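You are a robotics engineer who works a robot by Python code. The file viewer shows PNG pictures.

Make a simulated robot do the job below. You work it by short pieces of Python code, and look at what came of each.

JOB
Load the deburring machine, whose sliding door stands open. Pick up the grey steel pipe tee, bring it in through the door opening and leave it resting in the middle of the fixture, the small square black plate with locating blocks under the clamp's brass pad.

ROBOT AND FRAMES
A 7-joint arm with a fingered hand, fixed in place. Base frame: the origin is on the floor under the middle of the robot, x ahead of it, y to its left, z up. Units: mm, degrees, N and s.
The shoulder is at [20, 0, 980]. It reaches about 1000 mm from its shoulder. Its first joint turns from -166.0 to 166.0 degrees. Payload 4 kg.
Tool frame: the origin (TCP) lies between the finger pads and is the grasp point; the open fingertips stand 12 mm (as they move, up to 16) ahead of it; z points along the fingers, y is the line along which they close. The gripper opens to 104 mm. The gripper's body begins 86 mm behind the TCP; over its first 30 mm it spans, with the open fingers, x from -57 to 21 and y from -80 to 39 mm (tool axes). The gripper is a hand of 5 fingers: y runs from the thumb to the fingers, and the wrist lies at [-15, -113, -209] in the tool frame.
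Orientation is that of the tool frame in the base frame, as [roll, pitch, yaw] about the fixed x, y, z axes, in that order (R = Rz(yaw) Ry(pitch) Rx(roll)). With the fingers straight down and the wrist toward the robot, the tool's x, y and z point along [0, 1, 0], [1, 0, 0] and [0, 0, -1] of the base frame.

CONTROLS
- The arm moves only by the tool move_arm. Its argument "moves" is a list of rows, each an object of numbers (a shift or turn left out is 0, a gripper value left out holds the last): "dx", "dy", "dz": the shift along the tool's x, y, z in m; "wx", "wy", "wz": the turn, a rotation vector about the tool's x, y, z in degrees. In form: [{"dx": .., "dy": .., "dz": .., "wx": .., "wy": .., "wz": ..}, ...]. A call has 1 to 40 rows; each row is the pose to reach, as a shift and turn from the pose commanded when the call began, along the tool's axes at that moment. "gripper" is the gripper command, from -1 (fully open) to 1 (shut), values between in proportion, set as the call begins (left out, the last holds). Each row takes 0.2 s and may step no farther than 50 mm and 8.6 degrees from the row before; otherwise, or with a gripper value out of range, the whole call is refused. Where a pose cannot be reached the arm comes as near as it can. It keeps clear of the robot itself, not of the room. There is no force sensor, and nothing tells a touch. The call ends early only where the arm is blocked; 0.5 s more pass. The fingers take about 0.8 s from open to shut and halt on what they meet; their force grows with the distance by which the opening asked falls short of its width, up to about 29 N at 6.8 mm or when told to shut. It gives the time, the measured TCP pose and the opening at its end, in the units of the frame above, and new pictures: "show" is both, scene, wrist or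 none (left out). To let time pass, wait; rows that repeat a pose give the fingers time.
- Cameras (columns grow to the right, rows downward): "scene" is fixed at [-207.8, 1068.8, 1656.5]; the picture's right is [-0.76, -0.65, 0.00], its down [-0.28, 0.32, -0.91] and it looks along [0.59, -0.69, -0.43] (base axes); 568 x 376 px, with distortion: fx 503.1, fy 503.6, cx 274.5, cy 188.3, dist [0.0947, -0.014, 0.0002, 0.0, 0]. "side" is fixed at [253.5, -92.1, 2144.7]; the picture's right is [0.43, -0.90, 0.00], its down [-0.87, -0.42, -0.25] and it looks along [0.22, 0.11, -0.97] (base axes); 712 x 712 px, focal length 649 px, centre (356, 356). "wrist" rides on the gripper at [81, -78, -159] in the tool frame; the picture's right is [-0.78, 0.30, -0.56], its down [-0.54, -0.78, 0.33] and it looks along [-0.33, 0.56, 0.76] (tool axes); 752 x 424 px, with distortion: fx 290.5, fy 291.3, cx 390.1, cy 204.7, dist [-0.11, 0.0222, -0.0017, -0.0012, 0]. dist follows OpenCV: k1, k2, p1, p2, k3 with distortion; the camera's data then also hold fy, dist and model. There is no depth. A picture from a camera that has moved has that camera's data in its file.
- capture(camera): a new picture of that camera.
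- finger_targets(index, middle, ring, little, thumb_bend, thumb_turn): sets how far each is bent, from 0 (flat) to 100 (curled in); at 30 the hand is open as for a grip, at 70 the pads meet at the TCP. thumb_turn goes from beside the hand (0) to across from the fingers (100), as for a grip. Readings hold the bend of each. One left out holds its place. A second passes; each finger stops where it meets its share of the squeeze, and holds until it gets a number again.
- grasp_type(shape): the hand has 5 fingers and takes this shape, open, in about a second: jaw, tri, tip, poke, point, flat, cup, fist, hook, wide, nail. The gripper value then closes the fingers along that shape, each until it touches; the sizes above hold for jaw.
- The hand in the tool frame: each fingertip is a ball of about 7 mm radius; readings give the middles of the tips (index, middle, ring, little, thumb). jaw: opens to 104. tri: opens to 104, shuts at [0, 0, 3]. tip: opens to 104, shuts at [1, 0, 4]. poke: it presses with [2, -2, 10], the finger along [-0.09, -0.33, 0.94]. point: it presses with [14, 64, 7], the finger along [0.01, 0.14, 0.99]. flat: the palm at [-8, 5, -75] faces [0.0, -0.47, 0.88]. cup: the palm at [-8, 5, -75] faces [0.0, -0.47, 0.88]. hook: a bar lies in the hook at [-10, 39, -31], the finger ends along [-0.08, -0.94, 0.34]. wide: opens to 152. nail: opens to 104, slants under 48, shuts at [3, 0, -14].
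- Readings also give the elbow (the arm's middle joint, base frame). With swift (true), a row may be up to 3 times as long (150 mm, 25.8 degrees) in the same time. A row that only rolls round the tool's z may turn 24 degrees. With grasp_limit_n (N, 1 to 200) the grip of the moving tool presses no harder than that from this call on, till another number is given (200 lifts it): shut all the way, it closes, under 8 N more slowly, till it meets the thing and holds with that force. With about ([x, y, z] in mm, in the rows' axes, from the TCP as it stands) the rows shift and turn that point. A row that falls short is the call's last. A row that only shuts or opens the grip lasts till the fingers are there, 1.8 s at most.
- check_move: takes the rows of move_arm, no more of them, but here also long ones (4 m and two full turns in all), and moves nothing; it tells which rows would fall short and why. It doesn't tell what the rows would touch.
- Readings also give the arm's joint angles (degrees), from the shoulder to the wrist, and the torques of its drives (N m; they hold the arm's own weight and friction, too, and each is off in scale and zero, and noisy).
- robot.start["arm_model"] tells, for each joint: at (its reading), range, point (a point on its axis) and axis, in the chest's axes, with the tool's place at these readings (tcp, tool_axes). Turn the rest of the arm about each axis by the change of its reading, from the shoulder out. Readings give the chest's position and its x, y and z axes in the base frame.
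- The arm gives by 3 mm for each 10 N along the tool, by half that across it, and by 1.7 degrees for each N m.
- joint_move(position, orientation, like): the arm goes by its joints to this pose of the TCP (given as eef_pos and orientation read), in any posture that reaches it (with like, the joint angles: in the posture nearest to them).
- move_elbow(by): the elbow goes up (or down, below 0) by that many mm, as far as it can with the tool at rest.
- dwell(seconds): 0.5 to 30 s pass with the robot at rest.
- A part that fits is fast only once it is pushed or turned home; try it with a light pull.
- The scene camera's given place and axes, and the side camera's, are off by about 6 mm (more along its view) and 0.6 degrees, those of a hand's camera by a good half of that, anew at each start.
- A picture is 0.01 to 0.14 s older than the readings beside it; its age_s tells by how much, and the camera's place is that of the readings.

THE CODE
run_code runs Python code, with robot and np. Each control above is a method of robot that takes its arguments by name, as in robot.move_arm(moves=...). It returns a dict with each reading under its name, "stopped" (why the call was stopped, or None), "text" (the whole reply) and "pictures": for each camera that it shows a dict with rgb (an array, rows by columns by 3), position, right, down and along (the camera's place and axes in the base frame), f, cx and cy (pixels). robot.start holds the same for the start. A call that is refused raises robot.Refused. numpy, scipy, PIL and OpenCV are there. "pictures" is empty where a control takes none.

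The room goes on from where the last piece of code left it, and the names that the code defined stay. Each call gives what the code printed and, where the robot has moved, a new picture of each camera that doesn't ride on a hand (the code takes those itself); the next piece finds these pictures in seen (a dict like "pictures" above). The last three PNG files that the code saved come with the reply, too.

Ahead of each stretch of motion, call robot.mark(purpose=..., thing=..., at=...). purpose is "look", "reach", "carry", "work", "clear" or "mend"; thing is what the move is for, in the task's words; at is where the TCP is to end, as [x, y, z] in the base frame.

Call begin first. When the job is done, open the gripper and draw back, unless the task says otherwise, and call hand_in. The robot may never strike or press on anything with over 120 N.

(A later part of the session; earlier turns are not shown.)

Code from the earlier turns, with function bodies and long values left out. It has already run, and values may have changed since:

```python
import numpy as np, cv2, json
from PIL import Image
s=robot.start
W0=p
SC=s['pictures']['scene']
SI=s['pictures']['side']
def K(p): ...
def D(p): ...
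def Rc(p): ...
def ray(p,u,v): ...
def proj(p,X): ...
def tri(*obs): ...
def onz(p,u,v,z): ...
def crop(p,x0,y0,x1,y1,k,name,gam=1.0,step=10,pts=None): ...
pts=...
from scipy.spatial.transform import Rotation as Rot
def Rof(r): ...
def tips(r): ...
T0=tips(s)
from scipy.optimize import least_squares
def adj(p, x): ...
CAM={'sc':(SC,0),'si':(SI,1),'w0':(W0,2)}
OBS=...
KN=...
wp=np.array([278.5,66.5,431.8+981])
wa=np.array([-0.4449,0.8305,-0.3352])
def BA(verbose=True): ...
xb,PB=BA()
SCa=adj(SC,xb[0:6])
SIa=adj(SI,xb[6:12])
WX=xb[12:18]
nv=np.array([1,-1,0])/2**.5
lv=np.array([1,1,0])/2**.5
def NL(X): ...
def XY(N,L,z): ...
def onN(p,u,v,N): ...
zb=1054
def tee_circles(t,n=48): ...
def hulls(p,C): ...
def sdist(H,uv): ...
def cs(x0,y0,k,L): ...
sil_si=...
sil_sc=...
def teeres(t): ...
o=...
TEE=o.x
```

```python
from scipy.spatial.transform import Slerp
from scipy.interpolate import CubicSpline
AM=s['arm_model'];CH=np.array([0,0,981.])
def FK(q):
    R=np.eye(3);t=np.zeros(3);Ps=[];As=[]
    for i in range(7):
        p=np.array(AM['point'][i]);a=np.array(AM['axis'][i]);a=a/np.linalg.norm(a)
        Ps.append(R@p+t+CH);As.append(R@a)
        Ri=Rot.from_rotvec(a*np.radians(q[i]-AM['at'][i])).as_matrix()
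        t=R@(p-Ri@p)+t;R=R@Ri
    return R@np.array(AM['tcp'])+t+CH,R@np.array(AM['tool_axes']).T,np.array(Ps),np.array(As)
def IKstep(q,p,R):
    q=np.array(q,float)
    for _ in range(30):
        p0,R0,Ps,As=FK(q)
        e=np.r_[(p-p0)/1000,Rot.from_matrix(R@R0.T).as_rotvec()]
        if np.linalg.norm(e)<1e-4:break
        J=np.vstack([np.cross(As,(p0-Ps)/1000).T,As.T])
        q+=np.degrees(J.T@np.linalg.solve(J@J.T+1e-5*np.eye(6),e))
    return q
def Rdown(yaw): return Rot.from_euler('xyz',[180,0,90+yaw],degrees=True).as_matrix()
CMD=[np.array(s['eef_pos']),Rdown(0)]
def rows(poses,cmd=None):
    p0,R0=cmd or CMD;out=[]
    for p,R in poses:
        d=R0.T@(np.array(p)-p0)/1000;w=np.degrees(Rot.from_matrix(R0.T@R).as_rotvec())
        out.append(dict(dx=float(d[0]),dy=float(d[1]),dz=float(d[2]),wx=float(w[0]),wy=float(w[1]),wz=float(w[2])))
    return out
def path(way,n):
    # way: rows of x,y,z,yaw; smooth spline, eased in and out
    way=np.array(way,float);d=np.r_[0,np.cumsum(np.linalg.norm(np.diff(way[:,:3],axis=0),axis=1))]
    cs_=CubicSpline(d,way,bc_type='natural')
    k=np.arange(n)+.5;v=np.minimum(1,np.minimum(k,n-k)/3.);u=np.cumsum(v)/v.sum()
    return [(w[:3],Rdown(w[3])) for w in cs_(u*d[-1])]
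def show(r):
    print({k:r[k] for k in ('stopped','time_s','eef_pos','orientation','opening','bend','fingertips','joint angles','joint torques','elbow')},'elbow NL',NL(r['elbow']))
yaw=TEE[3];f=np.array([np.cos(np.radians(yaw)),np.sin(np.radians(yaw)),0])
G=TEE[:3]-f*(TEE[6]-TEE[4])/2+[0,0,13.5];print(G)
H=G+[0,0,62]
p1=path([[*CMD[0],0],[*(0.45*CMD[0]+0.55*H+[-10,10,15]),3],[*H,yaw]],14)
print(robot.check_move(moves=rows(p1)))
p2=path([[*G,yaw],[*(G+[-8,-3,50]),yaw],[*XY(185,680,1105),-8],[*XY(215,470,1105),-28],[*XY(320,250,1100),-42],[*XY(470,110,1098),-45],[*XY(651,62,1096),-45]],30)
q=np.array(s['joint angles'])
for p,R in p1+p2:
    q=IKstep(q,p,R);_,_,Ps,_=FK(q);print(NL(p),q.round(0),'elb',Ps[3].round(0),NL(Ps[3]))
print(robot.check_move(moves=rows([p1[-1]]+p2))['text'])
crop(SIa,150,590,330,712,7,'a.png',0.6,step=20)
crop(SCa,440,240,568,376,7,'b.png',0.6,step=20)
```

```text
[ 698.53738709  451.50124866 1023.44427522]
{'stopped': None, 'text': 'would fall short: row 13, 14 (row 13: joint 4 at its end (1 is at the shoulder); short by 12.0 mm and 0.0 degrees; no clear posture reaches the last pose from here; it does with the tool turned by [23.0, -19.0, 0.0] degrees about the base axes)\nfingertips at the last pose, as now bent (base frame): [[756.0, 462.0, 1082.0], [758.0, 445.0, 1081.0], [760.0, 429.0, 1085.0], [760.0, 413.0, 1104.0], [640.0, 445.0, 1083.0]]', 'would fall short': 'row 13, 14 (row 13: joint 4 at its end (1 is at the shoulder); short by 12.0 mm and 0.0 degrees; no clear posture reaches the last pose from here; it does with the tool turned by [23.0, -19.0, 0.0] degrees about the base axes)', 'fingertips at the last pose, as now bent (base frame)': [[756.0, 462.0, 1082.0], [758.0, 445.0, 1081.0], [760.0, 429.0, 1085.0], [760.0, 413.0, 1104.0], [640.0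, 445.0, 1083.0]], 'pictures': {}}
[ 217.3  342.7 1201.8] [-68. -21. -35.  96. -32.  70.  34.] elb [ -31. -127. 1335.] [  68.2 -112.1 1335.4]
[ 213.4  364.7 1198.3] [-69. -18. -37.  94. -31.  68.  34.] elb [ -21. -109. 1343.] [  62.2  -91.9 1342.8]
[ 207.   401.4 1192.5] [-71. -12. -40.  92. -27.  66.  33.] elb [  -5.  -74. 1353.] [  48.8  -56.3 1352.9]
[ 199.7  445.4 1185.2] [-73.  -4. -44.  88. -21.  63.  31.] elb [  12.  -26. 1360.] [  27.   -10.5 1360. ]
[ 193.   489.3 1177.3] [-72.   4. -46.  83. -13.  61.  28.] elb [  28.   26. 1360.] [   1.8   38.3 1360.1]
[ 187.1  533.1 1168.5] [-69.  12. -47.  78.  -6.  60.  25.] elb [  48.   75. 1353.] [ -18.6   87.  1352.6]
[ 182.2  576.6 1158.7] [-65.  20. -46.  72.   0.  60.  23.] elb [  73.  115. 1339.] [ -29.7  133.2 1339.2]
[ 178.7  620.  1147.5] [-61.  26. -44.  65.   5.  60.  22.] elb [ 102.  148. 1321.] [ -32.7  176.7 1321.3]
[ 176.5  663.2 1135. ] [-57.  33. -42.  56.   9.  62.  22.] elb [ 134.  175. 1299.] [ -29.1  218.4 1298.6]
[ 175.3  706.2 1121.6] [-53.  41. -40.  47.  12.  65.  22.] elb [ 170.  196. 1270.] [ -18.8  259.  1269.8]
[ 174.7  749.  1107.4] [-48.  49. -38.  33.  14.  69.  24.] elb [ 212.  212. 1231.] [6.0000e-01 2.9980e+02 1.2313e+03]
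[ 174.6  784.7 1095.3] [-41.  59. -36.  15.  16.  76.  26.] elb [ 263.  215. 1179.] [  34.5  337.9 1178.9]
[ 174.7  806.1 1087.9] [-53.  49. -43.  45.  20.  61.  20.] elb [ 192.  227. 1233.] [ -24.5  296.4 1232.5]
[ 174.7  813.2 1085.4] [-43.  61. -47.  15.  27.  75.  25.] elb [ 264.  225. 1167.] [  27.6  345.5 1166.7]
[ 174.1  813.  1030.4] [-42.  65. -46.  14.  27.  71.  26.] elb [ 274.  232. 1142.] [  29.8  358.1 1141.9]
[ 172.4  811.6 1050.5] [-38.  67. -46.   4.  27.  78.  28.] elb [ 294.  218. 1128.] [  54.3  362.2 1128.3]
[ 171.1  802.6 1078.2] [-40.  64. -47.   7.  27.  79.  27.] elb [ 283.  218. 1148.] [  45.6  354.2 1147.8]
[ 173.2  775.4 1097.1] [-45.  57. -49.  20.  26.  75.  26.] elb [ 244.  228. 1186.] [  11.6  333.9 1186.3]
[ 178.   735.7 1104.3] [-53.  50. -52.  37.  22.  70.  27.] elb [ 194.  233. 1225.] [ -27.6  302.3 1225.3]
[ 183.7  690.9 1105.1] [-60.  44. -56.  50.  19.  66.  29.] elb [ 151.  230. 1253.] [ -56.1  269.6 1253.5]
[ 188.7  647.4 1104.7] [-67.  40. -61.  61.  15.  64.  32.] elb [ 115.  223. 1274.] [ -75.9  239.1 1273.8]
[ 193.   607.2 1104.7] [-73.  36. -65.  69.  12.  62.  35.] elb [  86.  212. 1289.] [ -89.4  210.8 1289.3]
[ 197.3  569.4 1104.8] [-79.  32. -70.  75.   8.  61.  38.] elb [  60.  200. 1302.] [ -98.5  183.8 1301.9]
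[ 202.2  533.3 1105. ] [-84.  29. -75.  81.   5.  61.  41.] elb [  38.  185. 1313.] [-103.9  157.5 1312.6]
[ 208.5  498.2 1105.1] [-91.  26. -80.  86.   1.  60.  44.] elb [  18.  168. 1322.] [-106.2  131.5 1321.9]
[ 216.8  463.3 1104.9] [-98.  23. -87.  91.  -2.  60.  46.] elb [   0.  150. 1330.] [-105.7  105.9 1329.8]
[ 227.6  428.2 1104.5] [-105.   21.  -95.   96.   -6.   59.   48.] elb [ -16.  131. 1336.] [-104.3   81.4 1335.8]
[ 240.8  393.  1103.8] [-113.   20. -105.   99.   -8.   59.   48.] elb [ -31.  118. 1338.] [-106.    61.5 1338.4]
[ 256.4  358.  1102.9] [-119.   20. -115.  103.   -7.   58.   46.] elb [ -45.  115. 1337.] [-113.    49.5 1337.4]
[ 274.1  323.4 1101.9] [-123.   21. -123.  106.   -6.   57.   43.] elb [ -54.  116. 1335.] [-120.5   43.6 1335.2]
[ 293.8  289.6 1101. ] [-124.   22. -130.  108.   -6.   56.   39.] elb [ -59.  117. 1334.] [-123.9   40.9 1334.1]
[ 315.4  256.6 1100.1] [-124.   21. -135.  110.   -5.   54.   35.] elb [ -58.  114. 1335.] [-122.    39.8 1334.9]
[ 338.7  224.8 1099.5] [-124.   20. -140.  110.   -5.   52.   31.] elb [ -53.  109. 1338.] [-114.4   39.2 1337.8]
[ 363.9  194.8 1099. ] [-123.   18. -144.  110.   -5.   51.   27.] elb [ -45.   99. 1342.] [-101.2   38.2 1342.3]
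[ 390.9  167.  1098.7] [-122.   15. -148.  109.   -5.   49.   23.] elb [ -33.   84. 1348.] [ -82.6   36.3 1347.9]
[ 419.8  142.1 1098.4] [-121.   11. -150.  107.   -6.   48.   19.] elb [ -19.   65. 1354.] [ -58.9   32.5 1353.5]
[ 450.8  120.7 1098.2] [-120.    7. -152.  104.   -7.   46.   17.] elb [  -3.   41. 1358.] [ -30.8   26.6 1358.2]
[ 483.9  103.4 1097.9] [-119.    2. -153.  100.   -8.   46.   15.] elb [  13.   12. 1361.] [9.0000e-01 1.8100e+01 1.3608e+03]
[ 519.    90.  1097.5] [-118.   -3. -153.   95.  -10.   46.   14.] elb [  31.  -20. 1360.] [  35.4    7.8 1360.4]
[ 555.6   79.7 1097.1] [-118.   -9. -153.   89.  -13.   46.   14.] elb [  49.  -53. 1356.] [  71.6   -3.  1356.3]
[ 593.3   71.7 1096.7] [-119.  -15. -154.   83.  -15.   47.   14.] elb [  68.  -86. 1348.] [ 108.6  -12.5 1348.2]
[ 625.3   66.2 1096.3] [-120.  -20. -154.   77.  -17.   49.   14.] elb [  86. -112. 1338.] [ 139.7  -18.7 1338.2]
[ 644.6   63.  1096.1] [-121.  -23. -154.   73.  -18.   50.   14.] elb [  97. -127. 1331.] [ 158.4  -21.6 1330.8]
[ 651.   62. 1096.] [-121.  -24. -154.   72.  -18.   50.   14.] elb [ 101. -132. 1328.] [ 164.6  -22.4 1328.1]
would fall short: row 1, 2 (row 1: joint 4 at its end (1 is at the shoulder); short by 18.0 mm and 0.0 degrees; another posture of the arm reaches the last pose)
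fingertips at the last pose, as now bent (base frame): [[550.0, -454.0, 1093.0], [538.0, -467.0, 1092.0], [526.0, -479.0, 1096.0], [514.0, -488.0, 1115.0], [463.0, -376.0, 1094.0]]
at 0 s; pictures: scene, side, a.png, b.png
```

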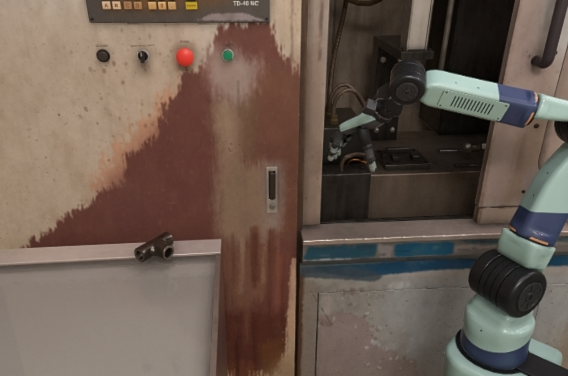

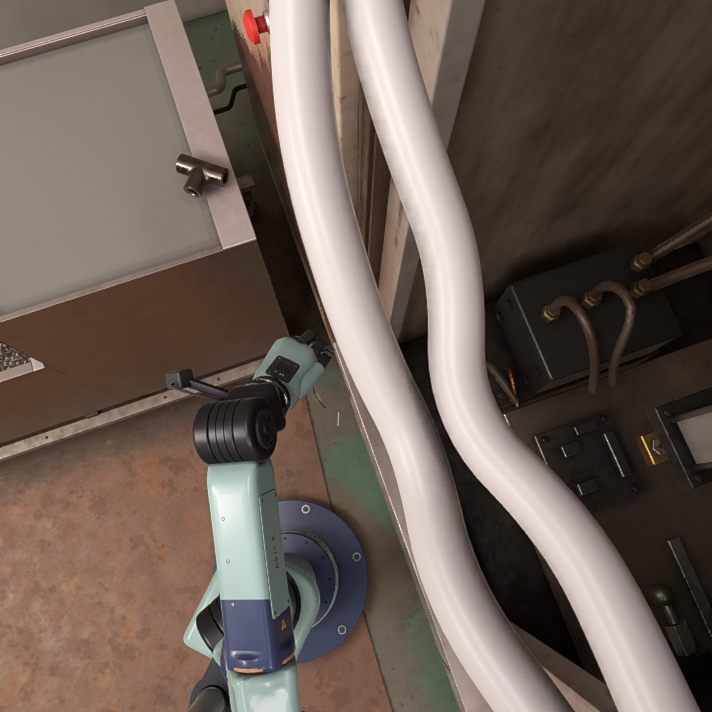

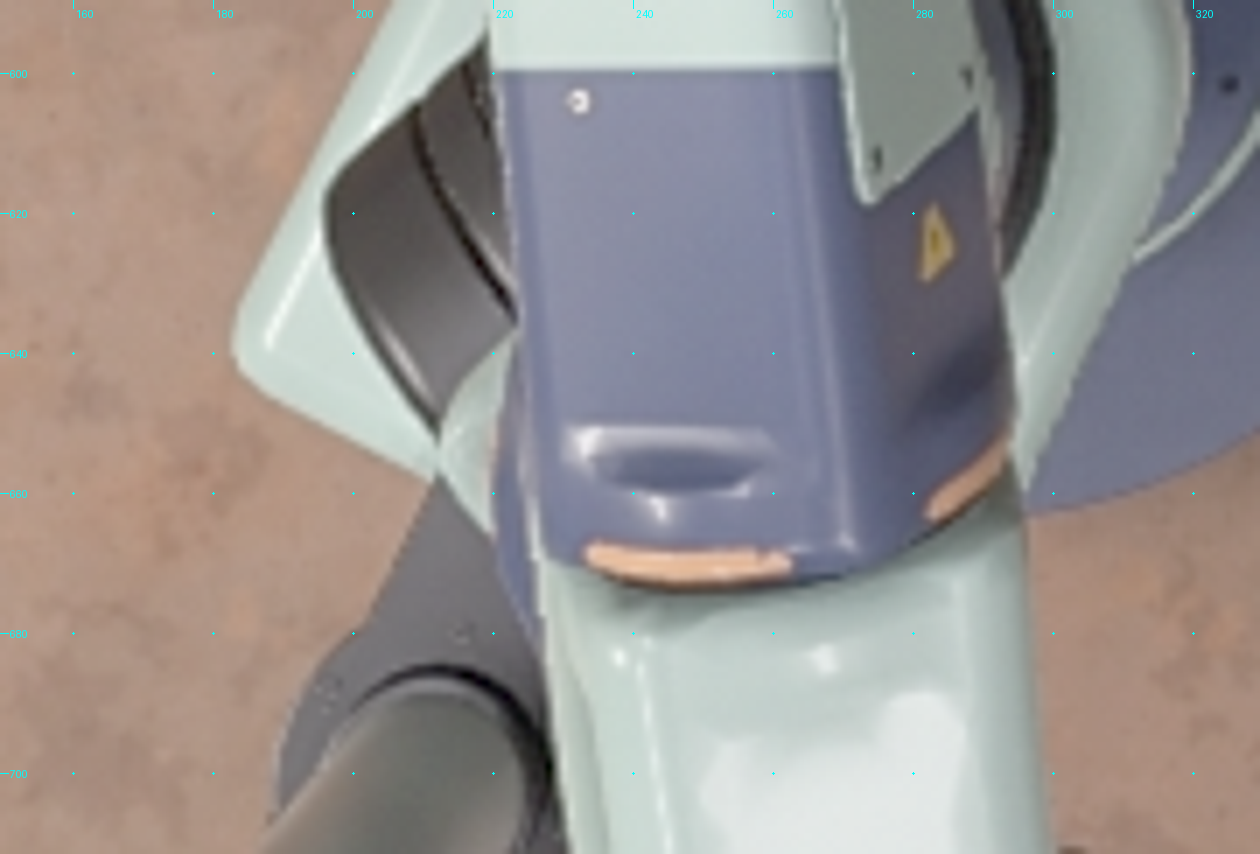

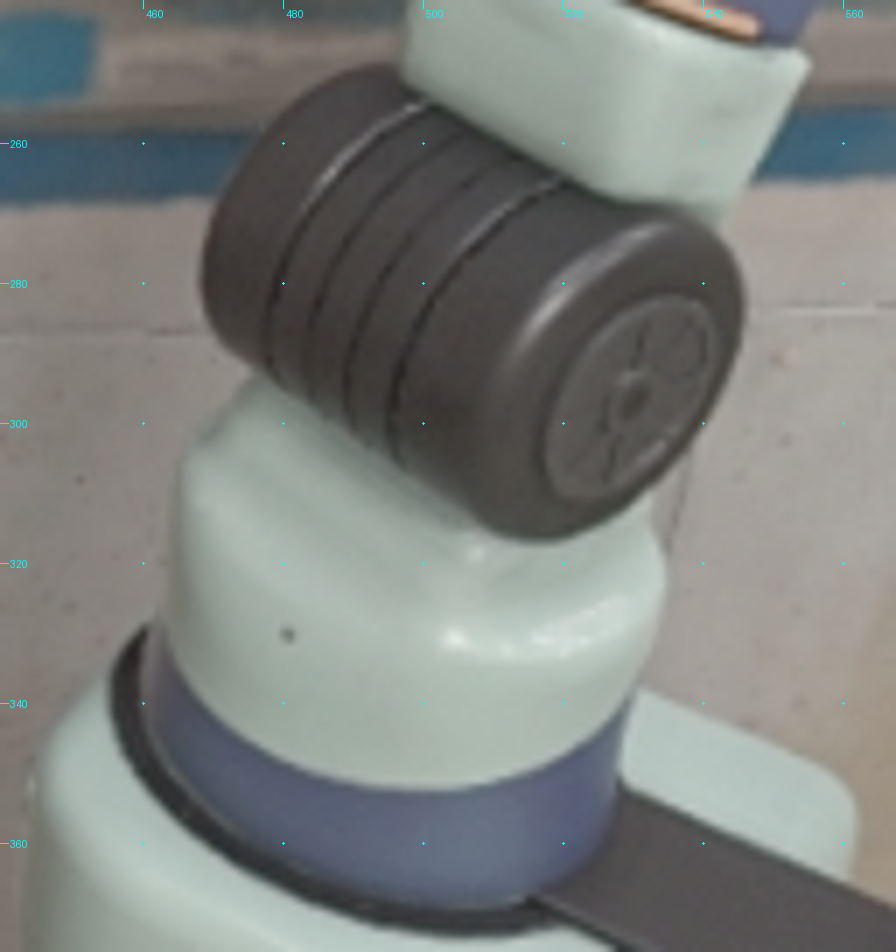

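```python
def Rt(yaw,pit=0,roll=0): return Rdown(yaw)@Rot.from_euler('x',-pit,degrees=True).as_matrix()@Rot.from_euler('y',roll,degrees=True).as_matrix()
def path(way,n,ramp=3.):
    way=np.array(way,float);d=np.r_[0,np.cumsum(np.linalg.norm(np.diff(way[:,:3],axis=0),axis=1))]
    cs_=CubicSpline(d,way,bc_type='natural')
    k=np.arange(n)+.5;v=np.minimum(1,np.minimum(k,n-k)/ramp);u=np.cumsum(v)/v.sum()
    return [(w[:3],Rt(*w[3:])) for w in cs_(u*d[-1])]
def sim(poses,q,pr=True):
    for p,R in poses:
        q=IKstep(q,p,R);_,_,Ps,_=FK(q)
        if pr:print(NL(p),q.round(0),'elb',Ps[3].round(0),NL(Ps[3]),'wr',NL(Ps[5]),round(np.linalg.norm(Ps[5]-Ps[1])))
    return q
np.set_printoptions(suppress=True,linewidth=200)
G=TEE[:3]-f*17+[0,0,9]
H=G-f*12+[0,0,62]
p1=path([[*CMD[0],0,0],[*(0.4*CMD[0]+0.6*H+[-8,8,10]),3.5,6],[*H,yaw,9]],14)
print(robot.check_move(moves=rows(p1+[(G,Rt(yaw,7))]))['text'])
q=sim(p1+path([[*H,yaw,9],[*G,yaw,7]],4),np.array(s['joint angles']))
print(H,G)
```

```text
every row is in reach
fingertips at the last pose, as now bent (base frame): [[754.0, 462.0, 1023.0], [757.0, 445.0, 1022.0], [759.0, 428.0, 1026.0], [756.0, 413.0, 1044.0], [639.0, 445.0, 1009.0]]
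[ 217.3  342.5 1201.5] [-68. -21. -35.  96. -32.  70.  34.] elb [ -32. -128. 1335.] [  68.3 -112.9 1335.1] wr [ 147.4  251.1 1410.3] 508
[ 213.4  363.9 1197.2] [-69. -18. -36.  95. -31.  68.  35.] elb [ -23. -112. 1342.] [  63.   -95.2 1341.7] wr [ 142.8  271.  1405.1] 512
[ 207.   399.6 1190. ] [-71. -13. -38.  94. -29.  64.  35.] elb [  -9.  -82. 1351.] [  51.6  -64.  1351.1] wr [ 135.   304.  1396.2] 521
[ 199.6  442.5 1181.2] [-72.  -6. -41.  91. -25.  60.  34.] elb [   7.  -41. 1359.] [  33.5  -23.9 1358.7] wr [ 126.1  343.7 1385.4] 534
[ 192.6  485.3 1171.9] [-72.   1. -43.  87. -20.  57.  33.] elb [  22.    5. 1361.] [  11.8   18.6 1361. ] wr [ 117.8  383.4 1374.1] 549
[ 186.3  528.  1162.2] [-71.   8. -44.  83. -14.  54.  31.] elb [  38.   50. 1357.] [  -9.    62.2 1357.3] wr [ 110.2  423.  1362.4] 567
[ 180.7  570.6 1151.8] [-68.  15. -44.  79.  -9.  52.  29.] elb [  57.   92. 1348.] [ -24.6  105.  1348. ] wr [ 103.7  462.7 1350. ] 588
[ 176.2  613.1 1140.5] [-65.  22. -42.  73.  -4.  51.  28.] elb [  79.  127. 1334.] [ -33.6  146.  1334.2] wr [  98.2  502.4 1336.8] 610
[ 172.7  655.4 1128.3] [-62.  28. -41.  67.  -1.  51.  27.] elb [ 105.  157. 1316.] [ -37.   185.5 1316.3] wr [  94.1  542.2 1322.9] 634
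[ 170.2  697.6 1115.3] [-58.  35. -39.  60.   2.  51.  27.] elb [ 133.  183. 1294.] [ -35.5  223.9 1294. ] wr [  91.   581.9 1308.2] 660
[ 168.4  739.8 1101.8] [-55.  41. -37.  51.   4.  53.  28.] elb [ 164.  205. 1266.] [ -29.1  261.4 1266.4] wr [  88.8  621.7 1293.1] 687
[ 167.2  774.9 1090.3] [-52.  48. -36.  41.   6.  55.  29.] elb [ 193.  220. 1238.] [ -19.   292.5 1237.7] wr [  87.3  654.9 1280.2] 711
[ 166.5  795.9 1083.3] [-50.  52. -35.  35.   7.  57.  29.] elb [ 213.  227. 1217.] [  -9.9  311.4 1216.6] wr [  86.5  674.8 1272.4] 726
[ 166.3  802.9 1080.9] [-49.  53. -35.  32.   7.  58.  30.] elb [ 220.  229. 1209.] [  -6.1  317.9 1208.5] wr [  86.2  681.4 1269.8] 731
[ 167.2  804.1 1073.2] [-49.  54. -35.  33.   7.  57.  30.] elb [ 221.  230. 1207.] [  -6.1  319.2 1206.8] wr [  87.7  683.2 1262.7] 730
[ 170.1  807.6 1049.9] [-49.  55. -35.  34.   7.  56.  30.] elb [ 225.  233. 1201.] [  -5.6  323.6 1200.7] wr [  92.1  688.6 1241.3] 727
[ 172.9  811.1 1026.7] [-48.  56. -34.  35.   8.  54.  30.] elb [ 229.  236. 1194.] [  -4.5  328.6 1193.6] wr [  96.6  694.1 1219.9] 725
[ 173.9  812.2 1018.9] [-48.  56. -34.  35.   8.  54.  30.] elb [ 231.  236. 1191.] [  -4.   330.4 1191. ] wr [  98.   695.9 1212.8] 725
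[ 685.33934297  450.18385878 1080.94427522] [ 697.28000535  451.37574052 1018.94427522]
at 0 s; pictures: scene, side
```

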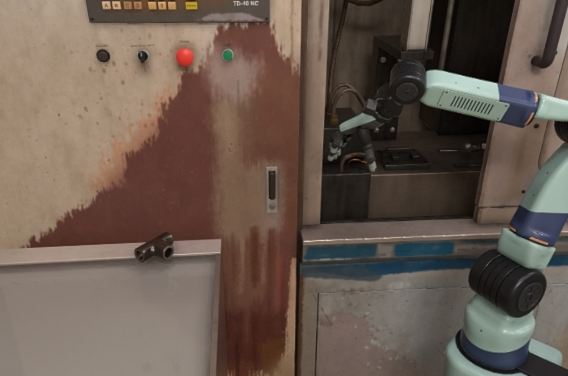

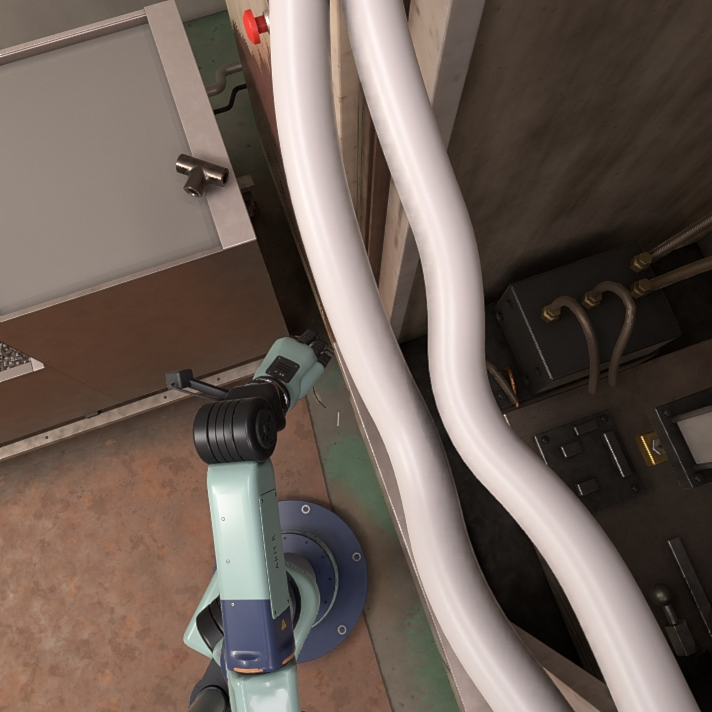

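```python
def go(poses,**kw):
    r=robot.move_arm(moves=rows(poses),**kw)
    CMD[0],CMD[1]=np.array(poses[-1][0],float),poses[-1][1]
    show(r);print('err',(np.array(r['eef_pos'])-CMD[0]).round(1),np.degrees(Rot.from_matrix(Rof(r)@CMD[1].T).as_rotvec()).round(2))
    return r
robot.mark(purpose='reach',thing='grey steel pipe tee',at=[round(float(v)) for v in G])
r1=go(p1)
W1=robot.capture(camera='wrist')['pictures']['wrist'];W1a=adj(W1,WX)
crop(W1a,260,150,480,380,5,'a.png',0.8,step=20,pts=proj(W1a,np.vstack(tee_circles(TEE)+[tips(r1)])))
Image.fromarray(W1['rgb']).resize((1504,848),Image.LANCZOS).save('b.png')
```

```text
{'stopped': None, 'time_s': 3.2, 'eef_pos': [686.9, 449.6, 1080.8], 'orientation': [171.2, -0.1, 95.5], 'opening': 103.7, 'bend': [30.0, 30.0, 30.0, 30.0, 30.0, 97.0], 'fingertips': [[6.2, 57.7, 2.1], [-11.2, 58.9, 4.5], [-28.2, 58.9, 0.0], [-42.5, 57.0, -19.5], [0.4, -59.2, 2.0]], 'joint angles': [-47.5, 53.1, -31.8, 30.9, 3.9, 58.7, 30.4], 'joint torques': [-0.6, -26.25, -1.84, -7.58, -0.24, -0.96, 0.12], 'elbow': [225.6, 225.4, 1206.0]} elbow NL [   0.1  318.9 1206. ]
err [ 1.6 -0.6 -0.1] [ 0.08  0.21 -0.2 ]
at 3 s; pictures: scene, side, a.png, b.png
```

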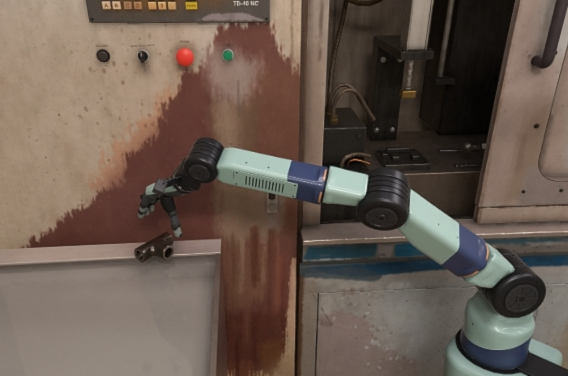

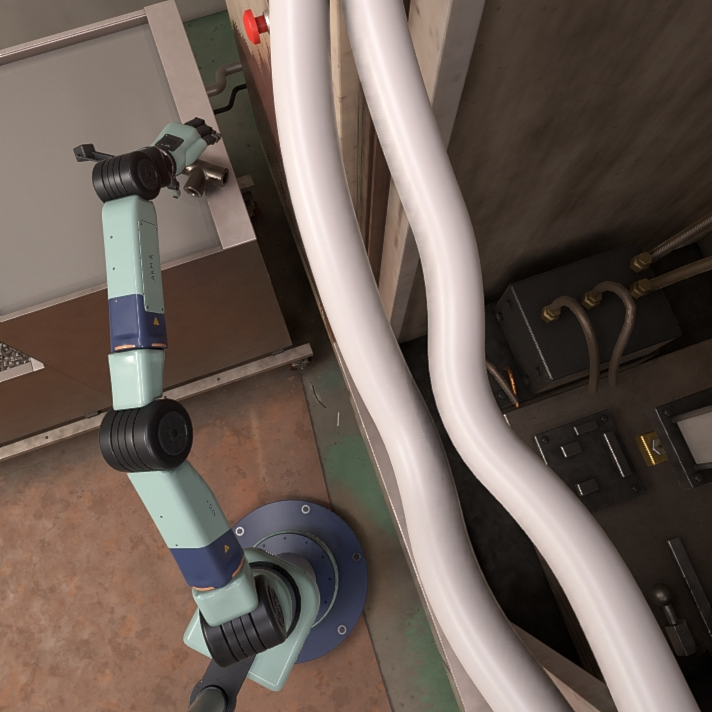

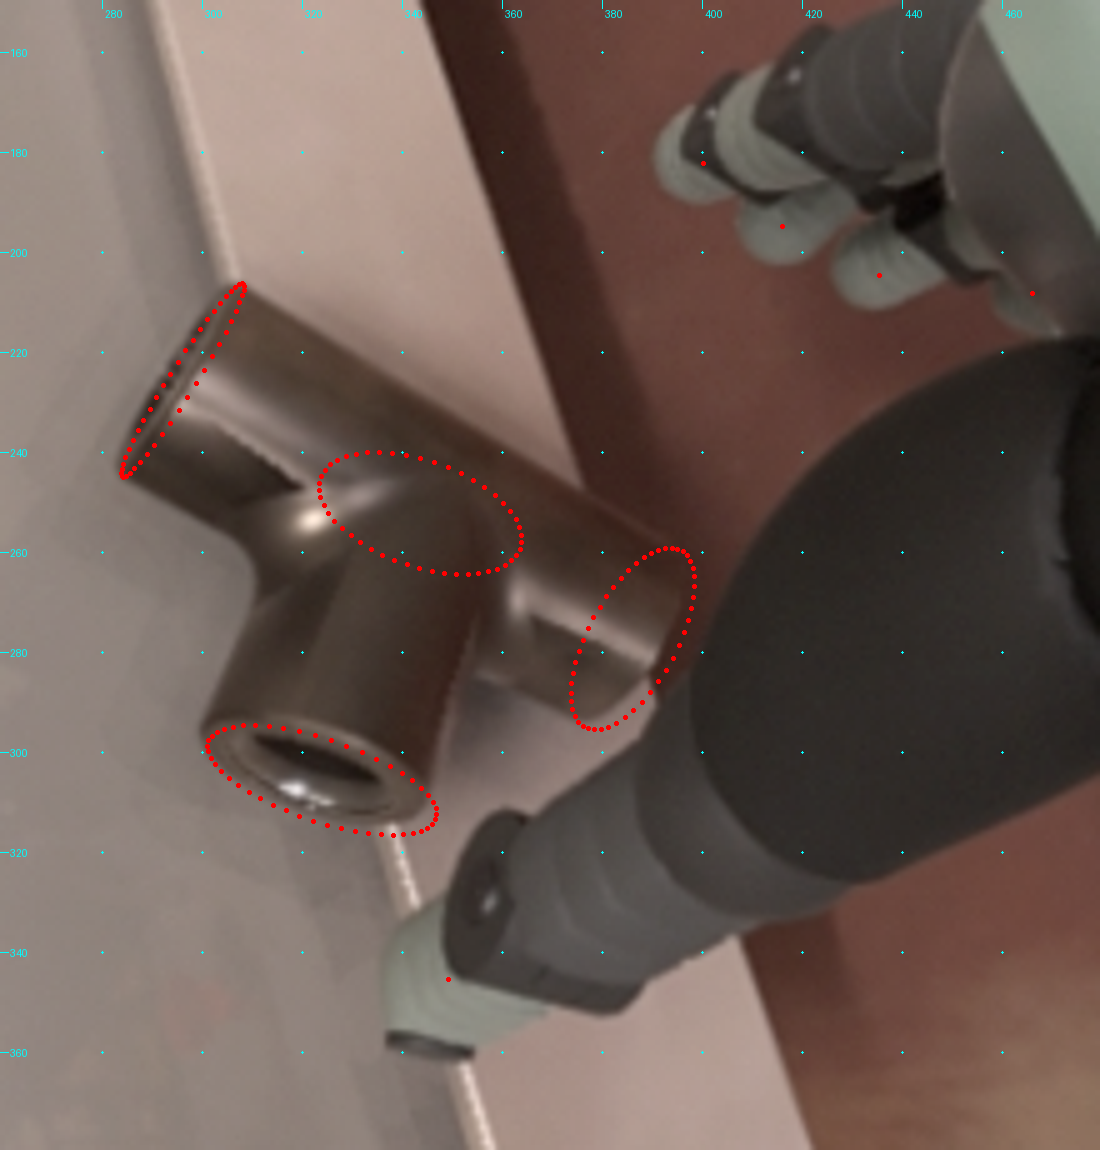

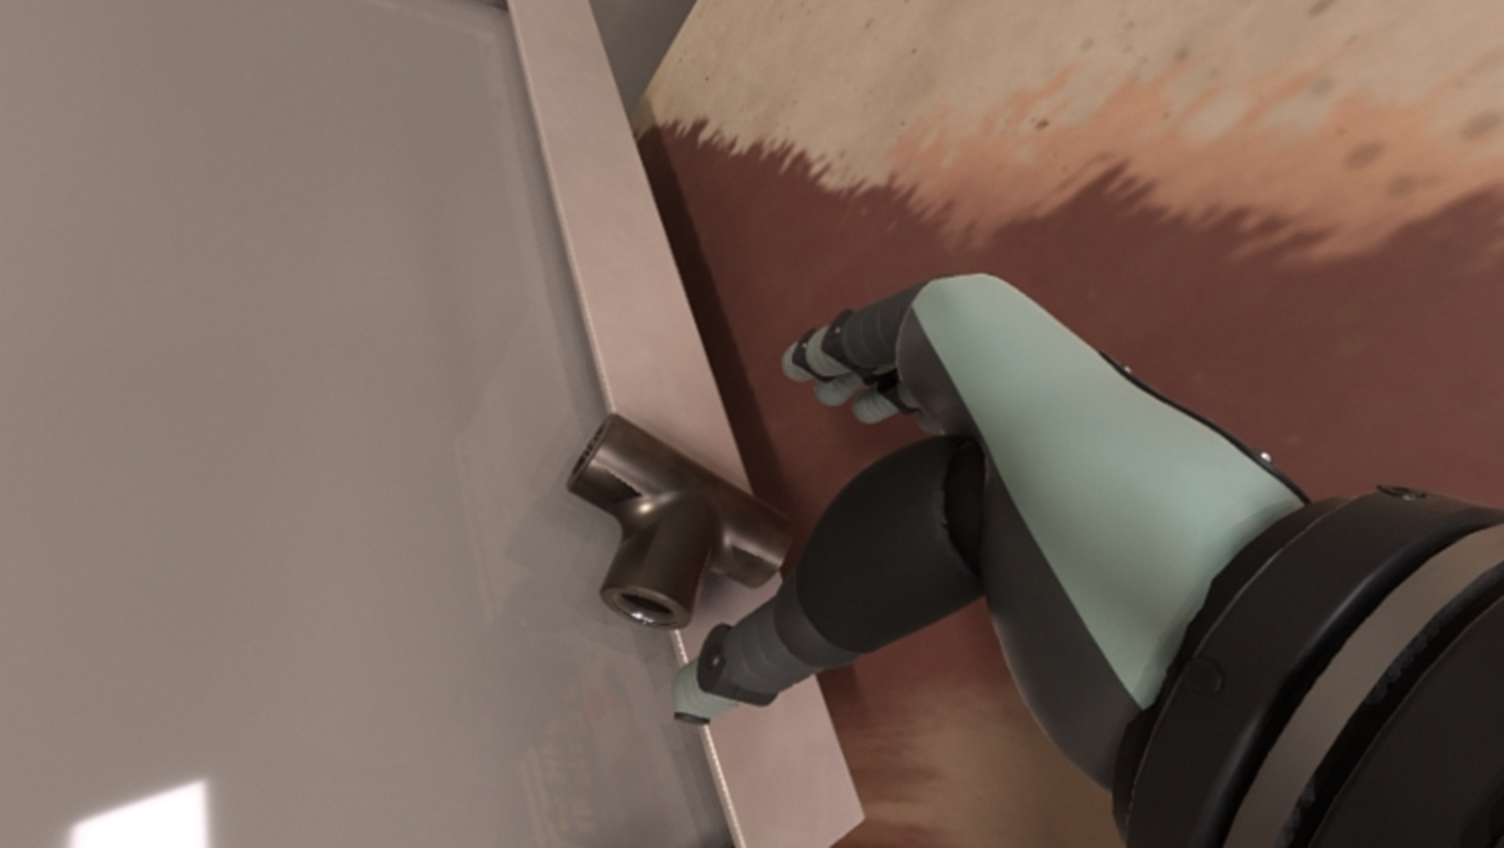

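```python
SC1=dict(SCa,rgb=seen['scene']['rgb']);SI1=dict(SIa,rgb=seen['side']['rgb'])
T1=tips(r1)
crop(SC1,120,130,235,275,8,'a.png',0.7,pts=proj(SC1,T1))
crop(SC1,360,30,490,185,8,'b.png',0.5)
crop(SI1,140,105,240,210,10,'c.png',0.7,pts=proj(SI1,T1))
sil_w=cs(260,150,5,[(243,283),(350,350),(480,428),(590,488),(672,535),(684,600),(655,680),(620,712),(575,718),(490,678),(448,720),(428,800),(385,824),(300,814),(230,778),(201,735),(225,670),(122,478),(190,518),(150,405),(200,325)])
def teeres2(t):
    C=tee_circles(t);r=[]
    for p,S,w in ((SIa,sil_si,.6),(SCa,sil_sc,.5),(W1a,sil_w,1)):
        H_=hulls(p,C);r+=[w*sdist(H_,uv) for uv in S]
    return np.array(r)
def fit(fn,x0):
    n=len(x0);return least_squares(fn,x0,jac=lambda t:np.array([(fn(t+e*.05)-fn(t-e*.05))/.1 for e in np.eye(n)]).T)
o=fit(teeres2,TEE);TEE2=o.x;print(TEE.round(1),TEE2.round(1),o.fun.round(1))
```

```text
[ 714.2  453.1 1009.9    5.7   18.4   47.1   49.9] [ 715.   454.2 1008.6    5.7   18.6   46.9   49.6] [ 0.4  0.1 -0.   0.1  0.2 -0.  -0.2 -0.4  0.1 -0.1 -0.2 -0.2 -0.1 -0.2  0.2 -0.  -0.   0.1  0.1  0.1 -0.3  0.  -0.1  0.   0.5  0.3  0.4  0.3  0.3  0.3 -0.1 -0.1 -0.2 -0.6  0.1  0.4  0.2 -1.  -1.6
 -0.  -1.2 -0.4  0.7 -0.3  2.   1.   0.8 -0.5 -0.2  0.1 -0.5 -0.2 -0.8  0.9  0.6]
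at 3 s; pictures: a.png, b.png, c.png
```

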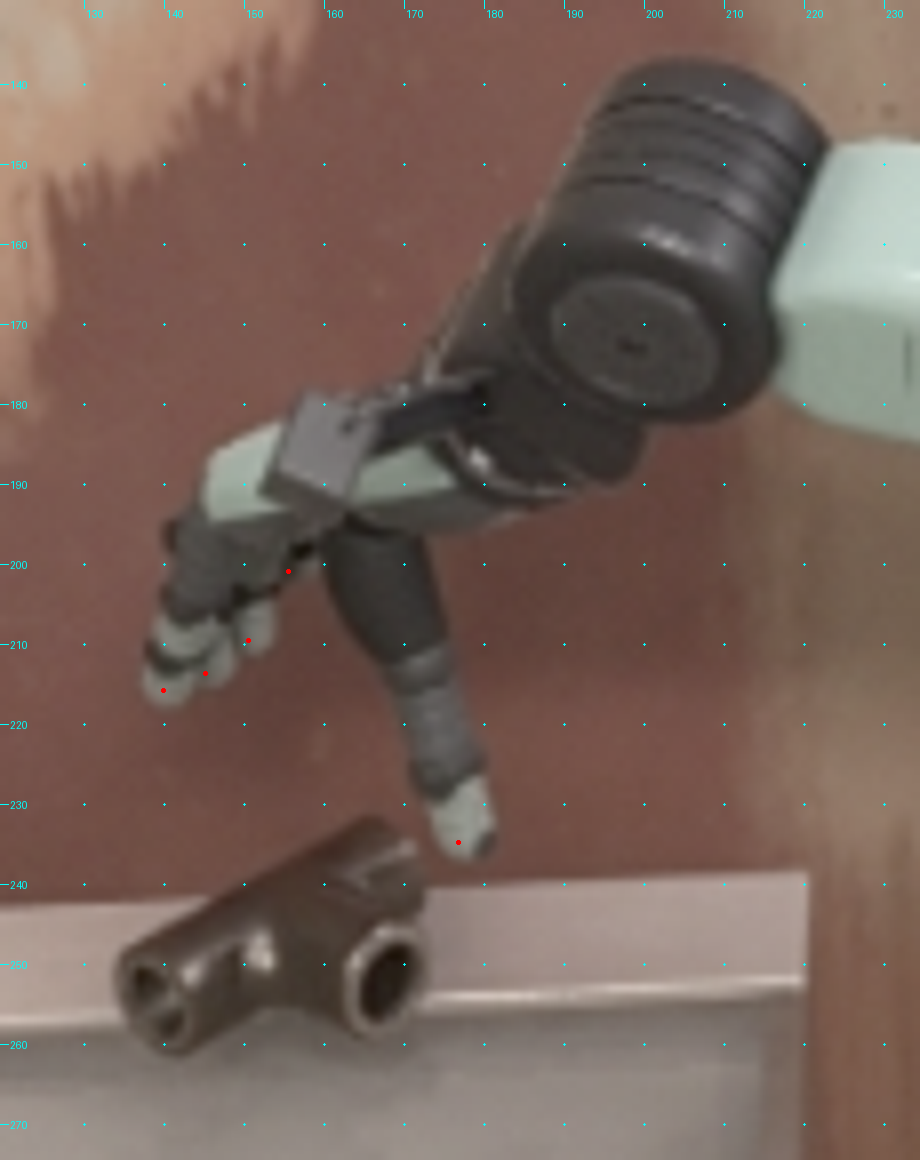

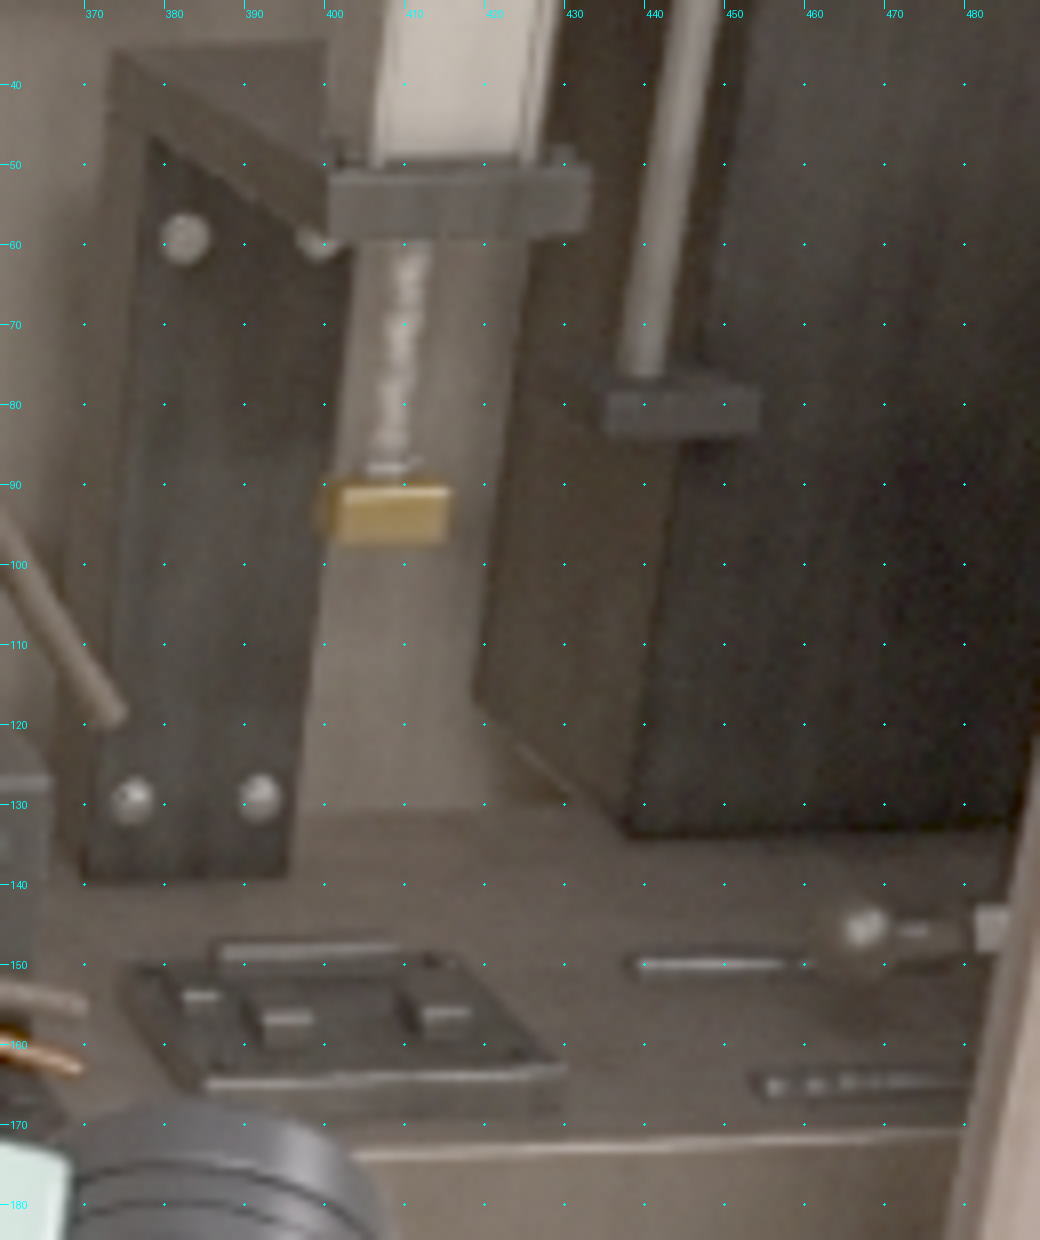

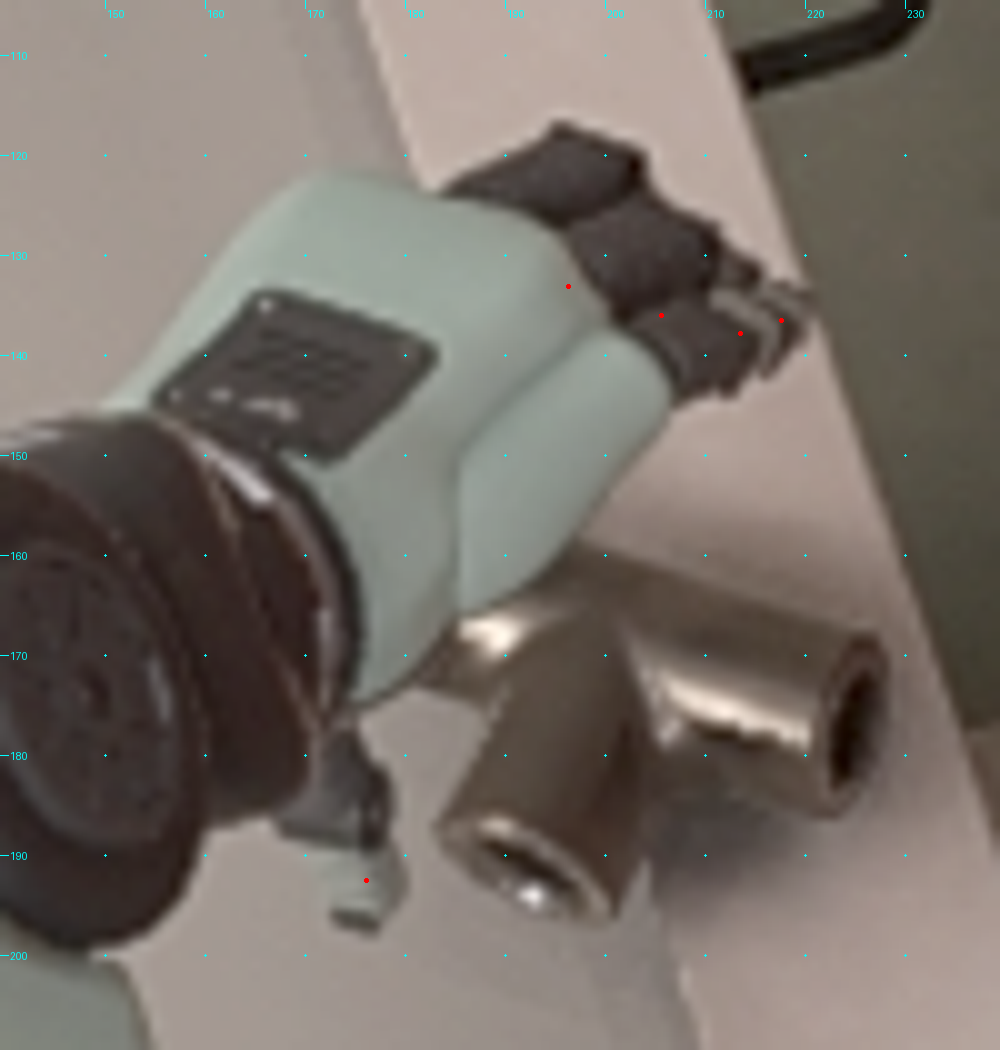

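```python
print('pad',[NL(tri((SIa,*a),(SCa,*b))[0]) for a,b in [((641,436),(402.5,91)),((654,464),(415.5,90.8)),((634.5,437),(402,97.5)),((647,465.5),(415,97.3))]])
def tee_circles(t,n=48):
    x,y,z,yaw,R,Lh,B=t[:7];Rb=t[7] if len(t)>7 else R;a=np.radians(yaw)
    f=np.array([np.cos(a),np.sin(a),0]);l=np.array([-np.sin(a),np.cos(a),0]);u=np.array([0,0,1.])
    c=np.array([x,y,z]);th=np.linspace(0,2*np.pi,n,endpoint=False)[:,None]
    cr=R*(np.cos(th)*f+np.sin(th)*u);cb=Rb*(np.cos(th)*l+np.sin(th)*u)
    return [c+Lh*l+cr,c-Lh*l+cr,c+cb,c-B*f+cb]
o=fit(teeres2,np.r_[TEE2,18.6]);TEE3=o.x;print(TEE3.round(1),o.fun.round(1))
yaw=TEE3[3]+0.5;f=np.array([np.cos(np.radians(yaw)),np.sin(np.radians(yaw)),0])
G=TEE3[:3]-f*17+[0,0,8.5];print(G)
off=np.array([1.2,-0.5,0])
r2=go(path([[*CMD[0],5.7,9],[*(G-off),yaw,7]],5,2.),gripper=-0.77)
W2=robot.capture(camera='wrist')['pictures']['wrist'];W2a=adj(W2,WX)
crop(W2a,290,160,510,390,5,'a.png',0.8,step=20,pts=proj(W2a,np.vstack(tee_circles(TEE3)+[tips(r2)])))
print(tips(r2))
```

```text
pad [array([ 651.5,   82.3, 1261.3]), array([ 651.8,   41.3, 1260.7]), array([ 651.5,   82.5, 1240.6]), array([ 651.2,   40.8, 1240. ])]
[ 715.   454.3 1008.5    5.7   18.9   46.8   49.9   18.1] [ 0.5  0.1  0.1  0.2  0.2 -0.  -0.2 -0.4  0.1 -0.1 -0.4 -0.3 -0.1 -0.2  0.1 -0.2  0.1  0.2  0.1  0.1 -0.2  0.  -0.1  0.1  0.5  0.3  0.4  0.4  0.2  0.2 -0.1 -0.2 -0.2 -0.6  0.4  0.7  0.4 -0.8 -1.3
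 -0.  -1.2 -0.3  1.  -0.   1.3  0.3  0.8 -0.4 -0.2 -0.4 -1.1  0.1 -0.5  0.8  0.6]
[ 698.08707367  452.42952252 1017.01235058]
{'stopped': None, 'time_s': 4.6, 'eef_pos': [695.6, 451.5, 1017.5], 'orientation': [173.0, -0.1, 96.1], 'opening': 91.5, 'bend': [35.0, 35.0, 35.0, 34.0, 35.0, 98.0], 'fingertips': [[6.3, 53.5, 4.7], [-11.7, 52.6, 4.1], [-27.5, 54.4, 0.5], [-43.1, 53.9, -16.9], [-0.6, -53.7, 2.9]], 'joint angles': [-47.4, 55.6, -30.5, 35.8, 4.2, 52.8, 30.6], 'joint torques': [-0.72, -27.28, -2.61, -7.99, -0.3, -0.92, 0.1], 'elbow': [232.1, 230.2, 1195.0]} elbow NL [   1.3  326.9 1195. ]
err [-1.3 -1.4  0.5] [ 0.1   0.01 -0.13]
[[ 748.30098123  463.46471848 1019.3660357 ]
 [ 749.25288045  445.46312459 1019.82046433]
 [ 752.27277542  429.88925566 1023.58541333]
 [ 751.33170097  414.06966964 1040.76752837]
 [ 643.01548845  445.29346068 1008.07619957]]
at 5 s; pictures: scene, side, a.png
```

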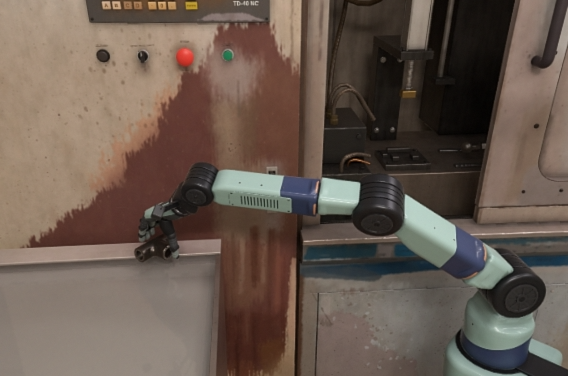

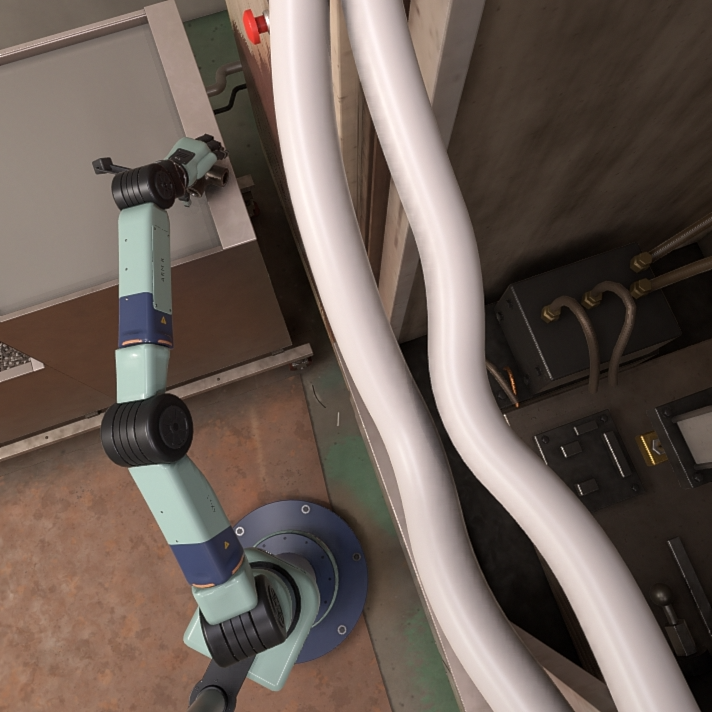

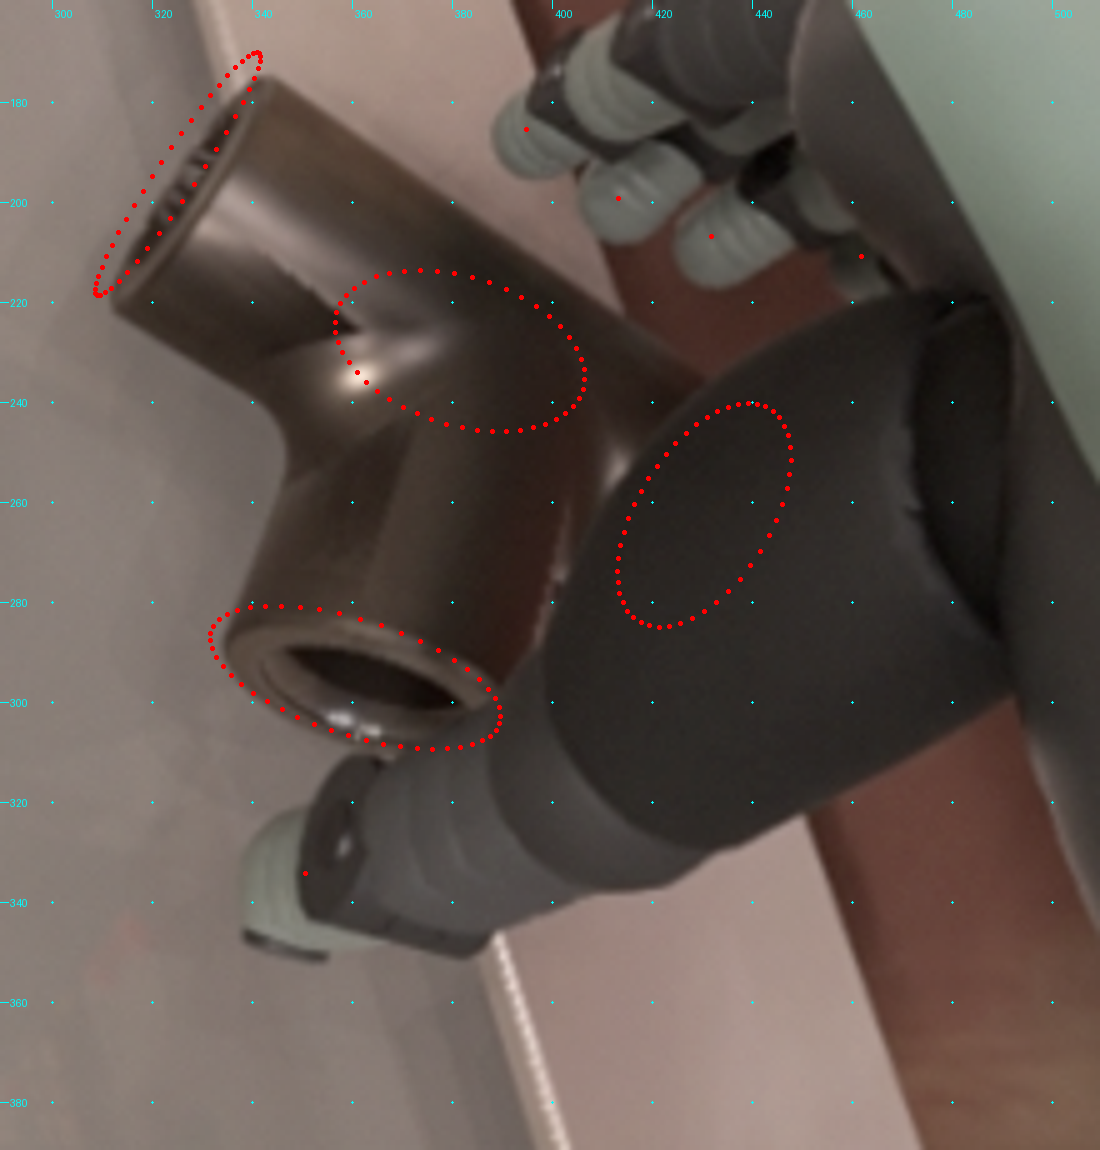

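```python
SC2=dict(SCa,rgb=seen['scene']['rgb']);SI2=dict(SIa,rgb=seen['side']['rgb'])
T2=tips(r2)
sil_w2=cs(290,160,5,[(270,77),(400,170),(550,274),(695,375),(113,308),(180,350),(240,387),(150,225),(205,135),(265,535),(240,595),(223,650),(255,703),(320,738),(515,655),(535,610)])
def tr(t):
    C=tee_circles(t);r=[]
    for p,S,w in ((SIa,sil_si,.6),(SCa,sil_sc,.5),(adj(W1a,np.r_[t[8:11],0,0,0]),sil_w,1),(adj(W2a,np.r_[t[11:14],0,0,0]),sil_w2,1)):
        H_=hulls(p,C);r+=[w*sdist(H_,uv) for uv in S]
    return np.r_[r,t[8:14]/1.5]
o=fit(tr,np.r_[TEE3,np.zeros(6)]);print(o.x.round(1),o.fun.round(1));TEE4=o.x[:8]
sh=Rc(W2a).T@o.x[11:14];print('shift of hand',sh.round(1))
print('tee centre in tool',(Rof(r2).T@(TEE4[:3]-np.array(r2['eef_pos'])-sh)).round(1))
crop(SC2,120,190,200,275,12,'a.png',0.7,pts=proj(SC2,T2))
crop(SI2,160,125,240,215,10,'b.png',0.7,pts=proj(SI2,T2))
```

```text
[ 714.6  453.2 1008.7    5.4   18.5   46.5   49.9   17.7    0.4    1.     1.1    0.    -1.5   -1.5] [ 0.2 -0.1 -0.2 -0.1 -0.1  0.  -0.1 -0.2  0.3  0.  -0.3 -0.1 -0.  -0.2 -0.2 -0.5  0.   0.1 -0.3 -0.3 -0.2 -0.1 -0.2 -0.   0.2  0.   0.2  0.3 -0.1  0.1 -0.  -0.  -0.  -0.5  0.4  0.6  0.2 -1.1 -1.7
 -0.2 -1.4 -0.5  0.9 -0.2  0.9 -0.3  0.9 -0.2 -0.1 -0.5 -1.3 -0.6 -1.1  0.5  0.2  0.2  0.5  0.3  0.3  0.7  0.4  0.3  1.   0.   0.  -0.3  0.5 -0.2 -0.3  1.3 -0.4  0.3  0.7  0.7  0.  -1.  -1. ]
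shift of hand [-0.   1.3  1.7]
tee centre in tool [-1.6 17.5 12.7]
at 5 s; pictures: a.png, b.png
```

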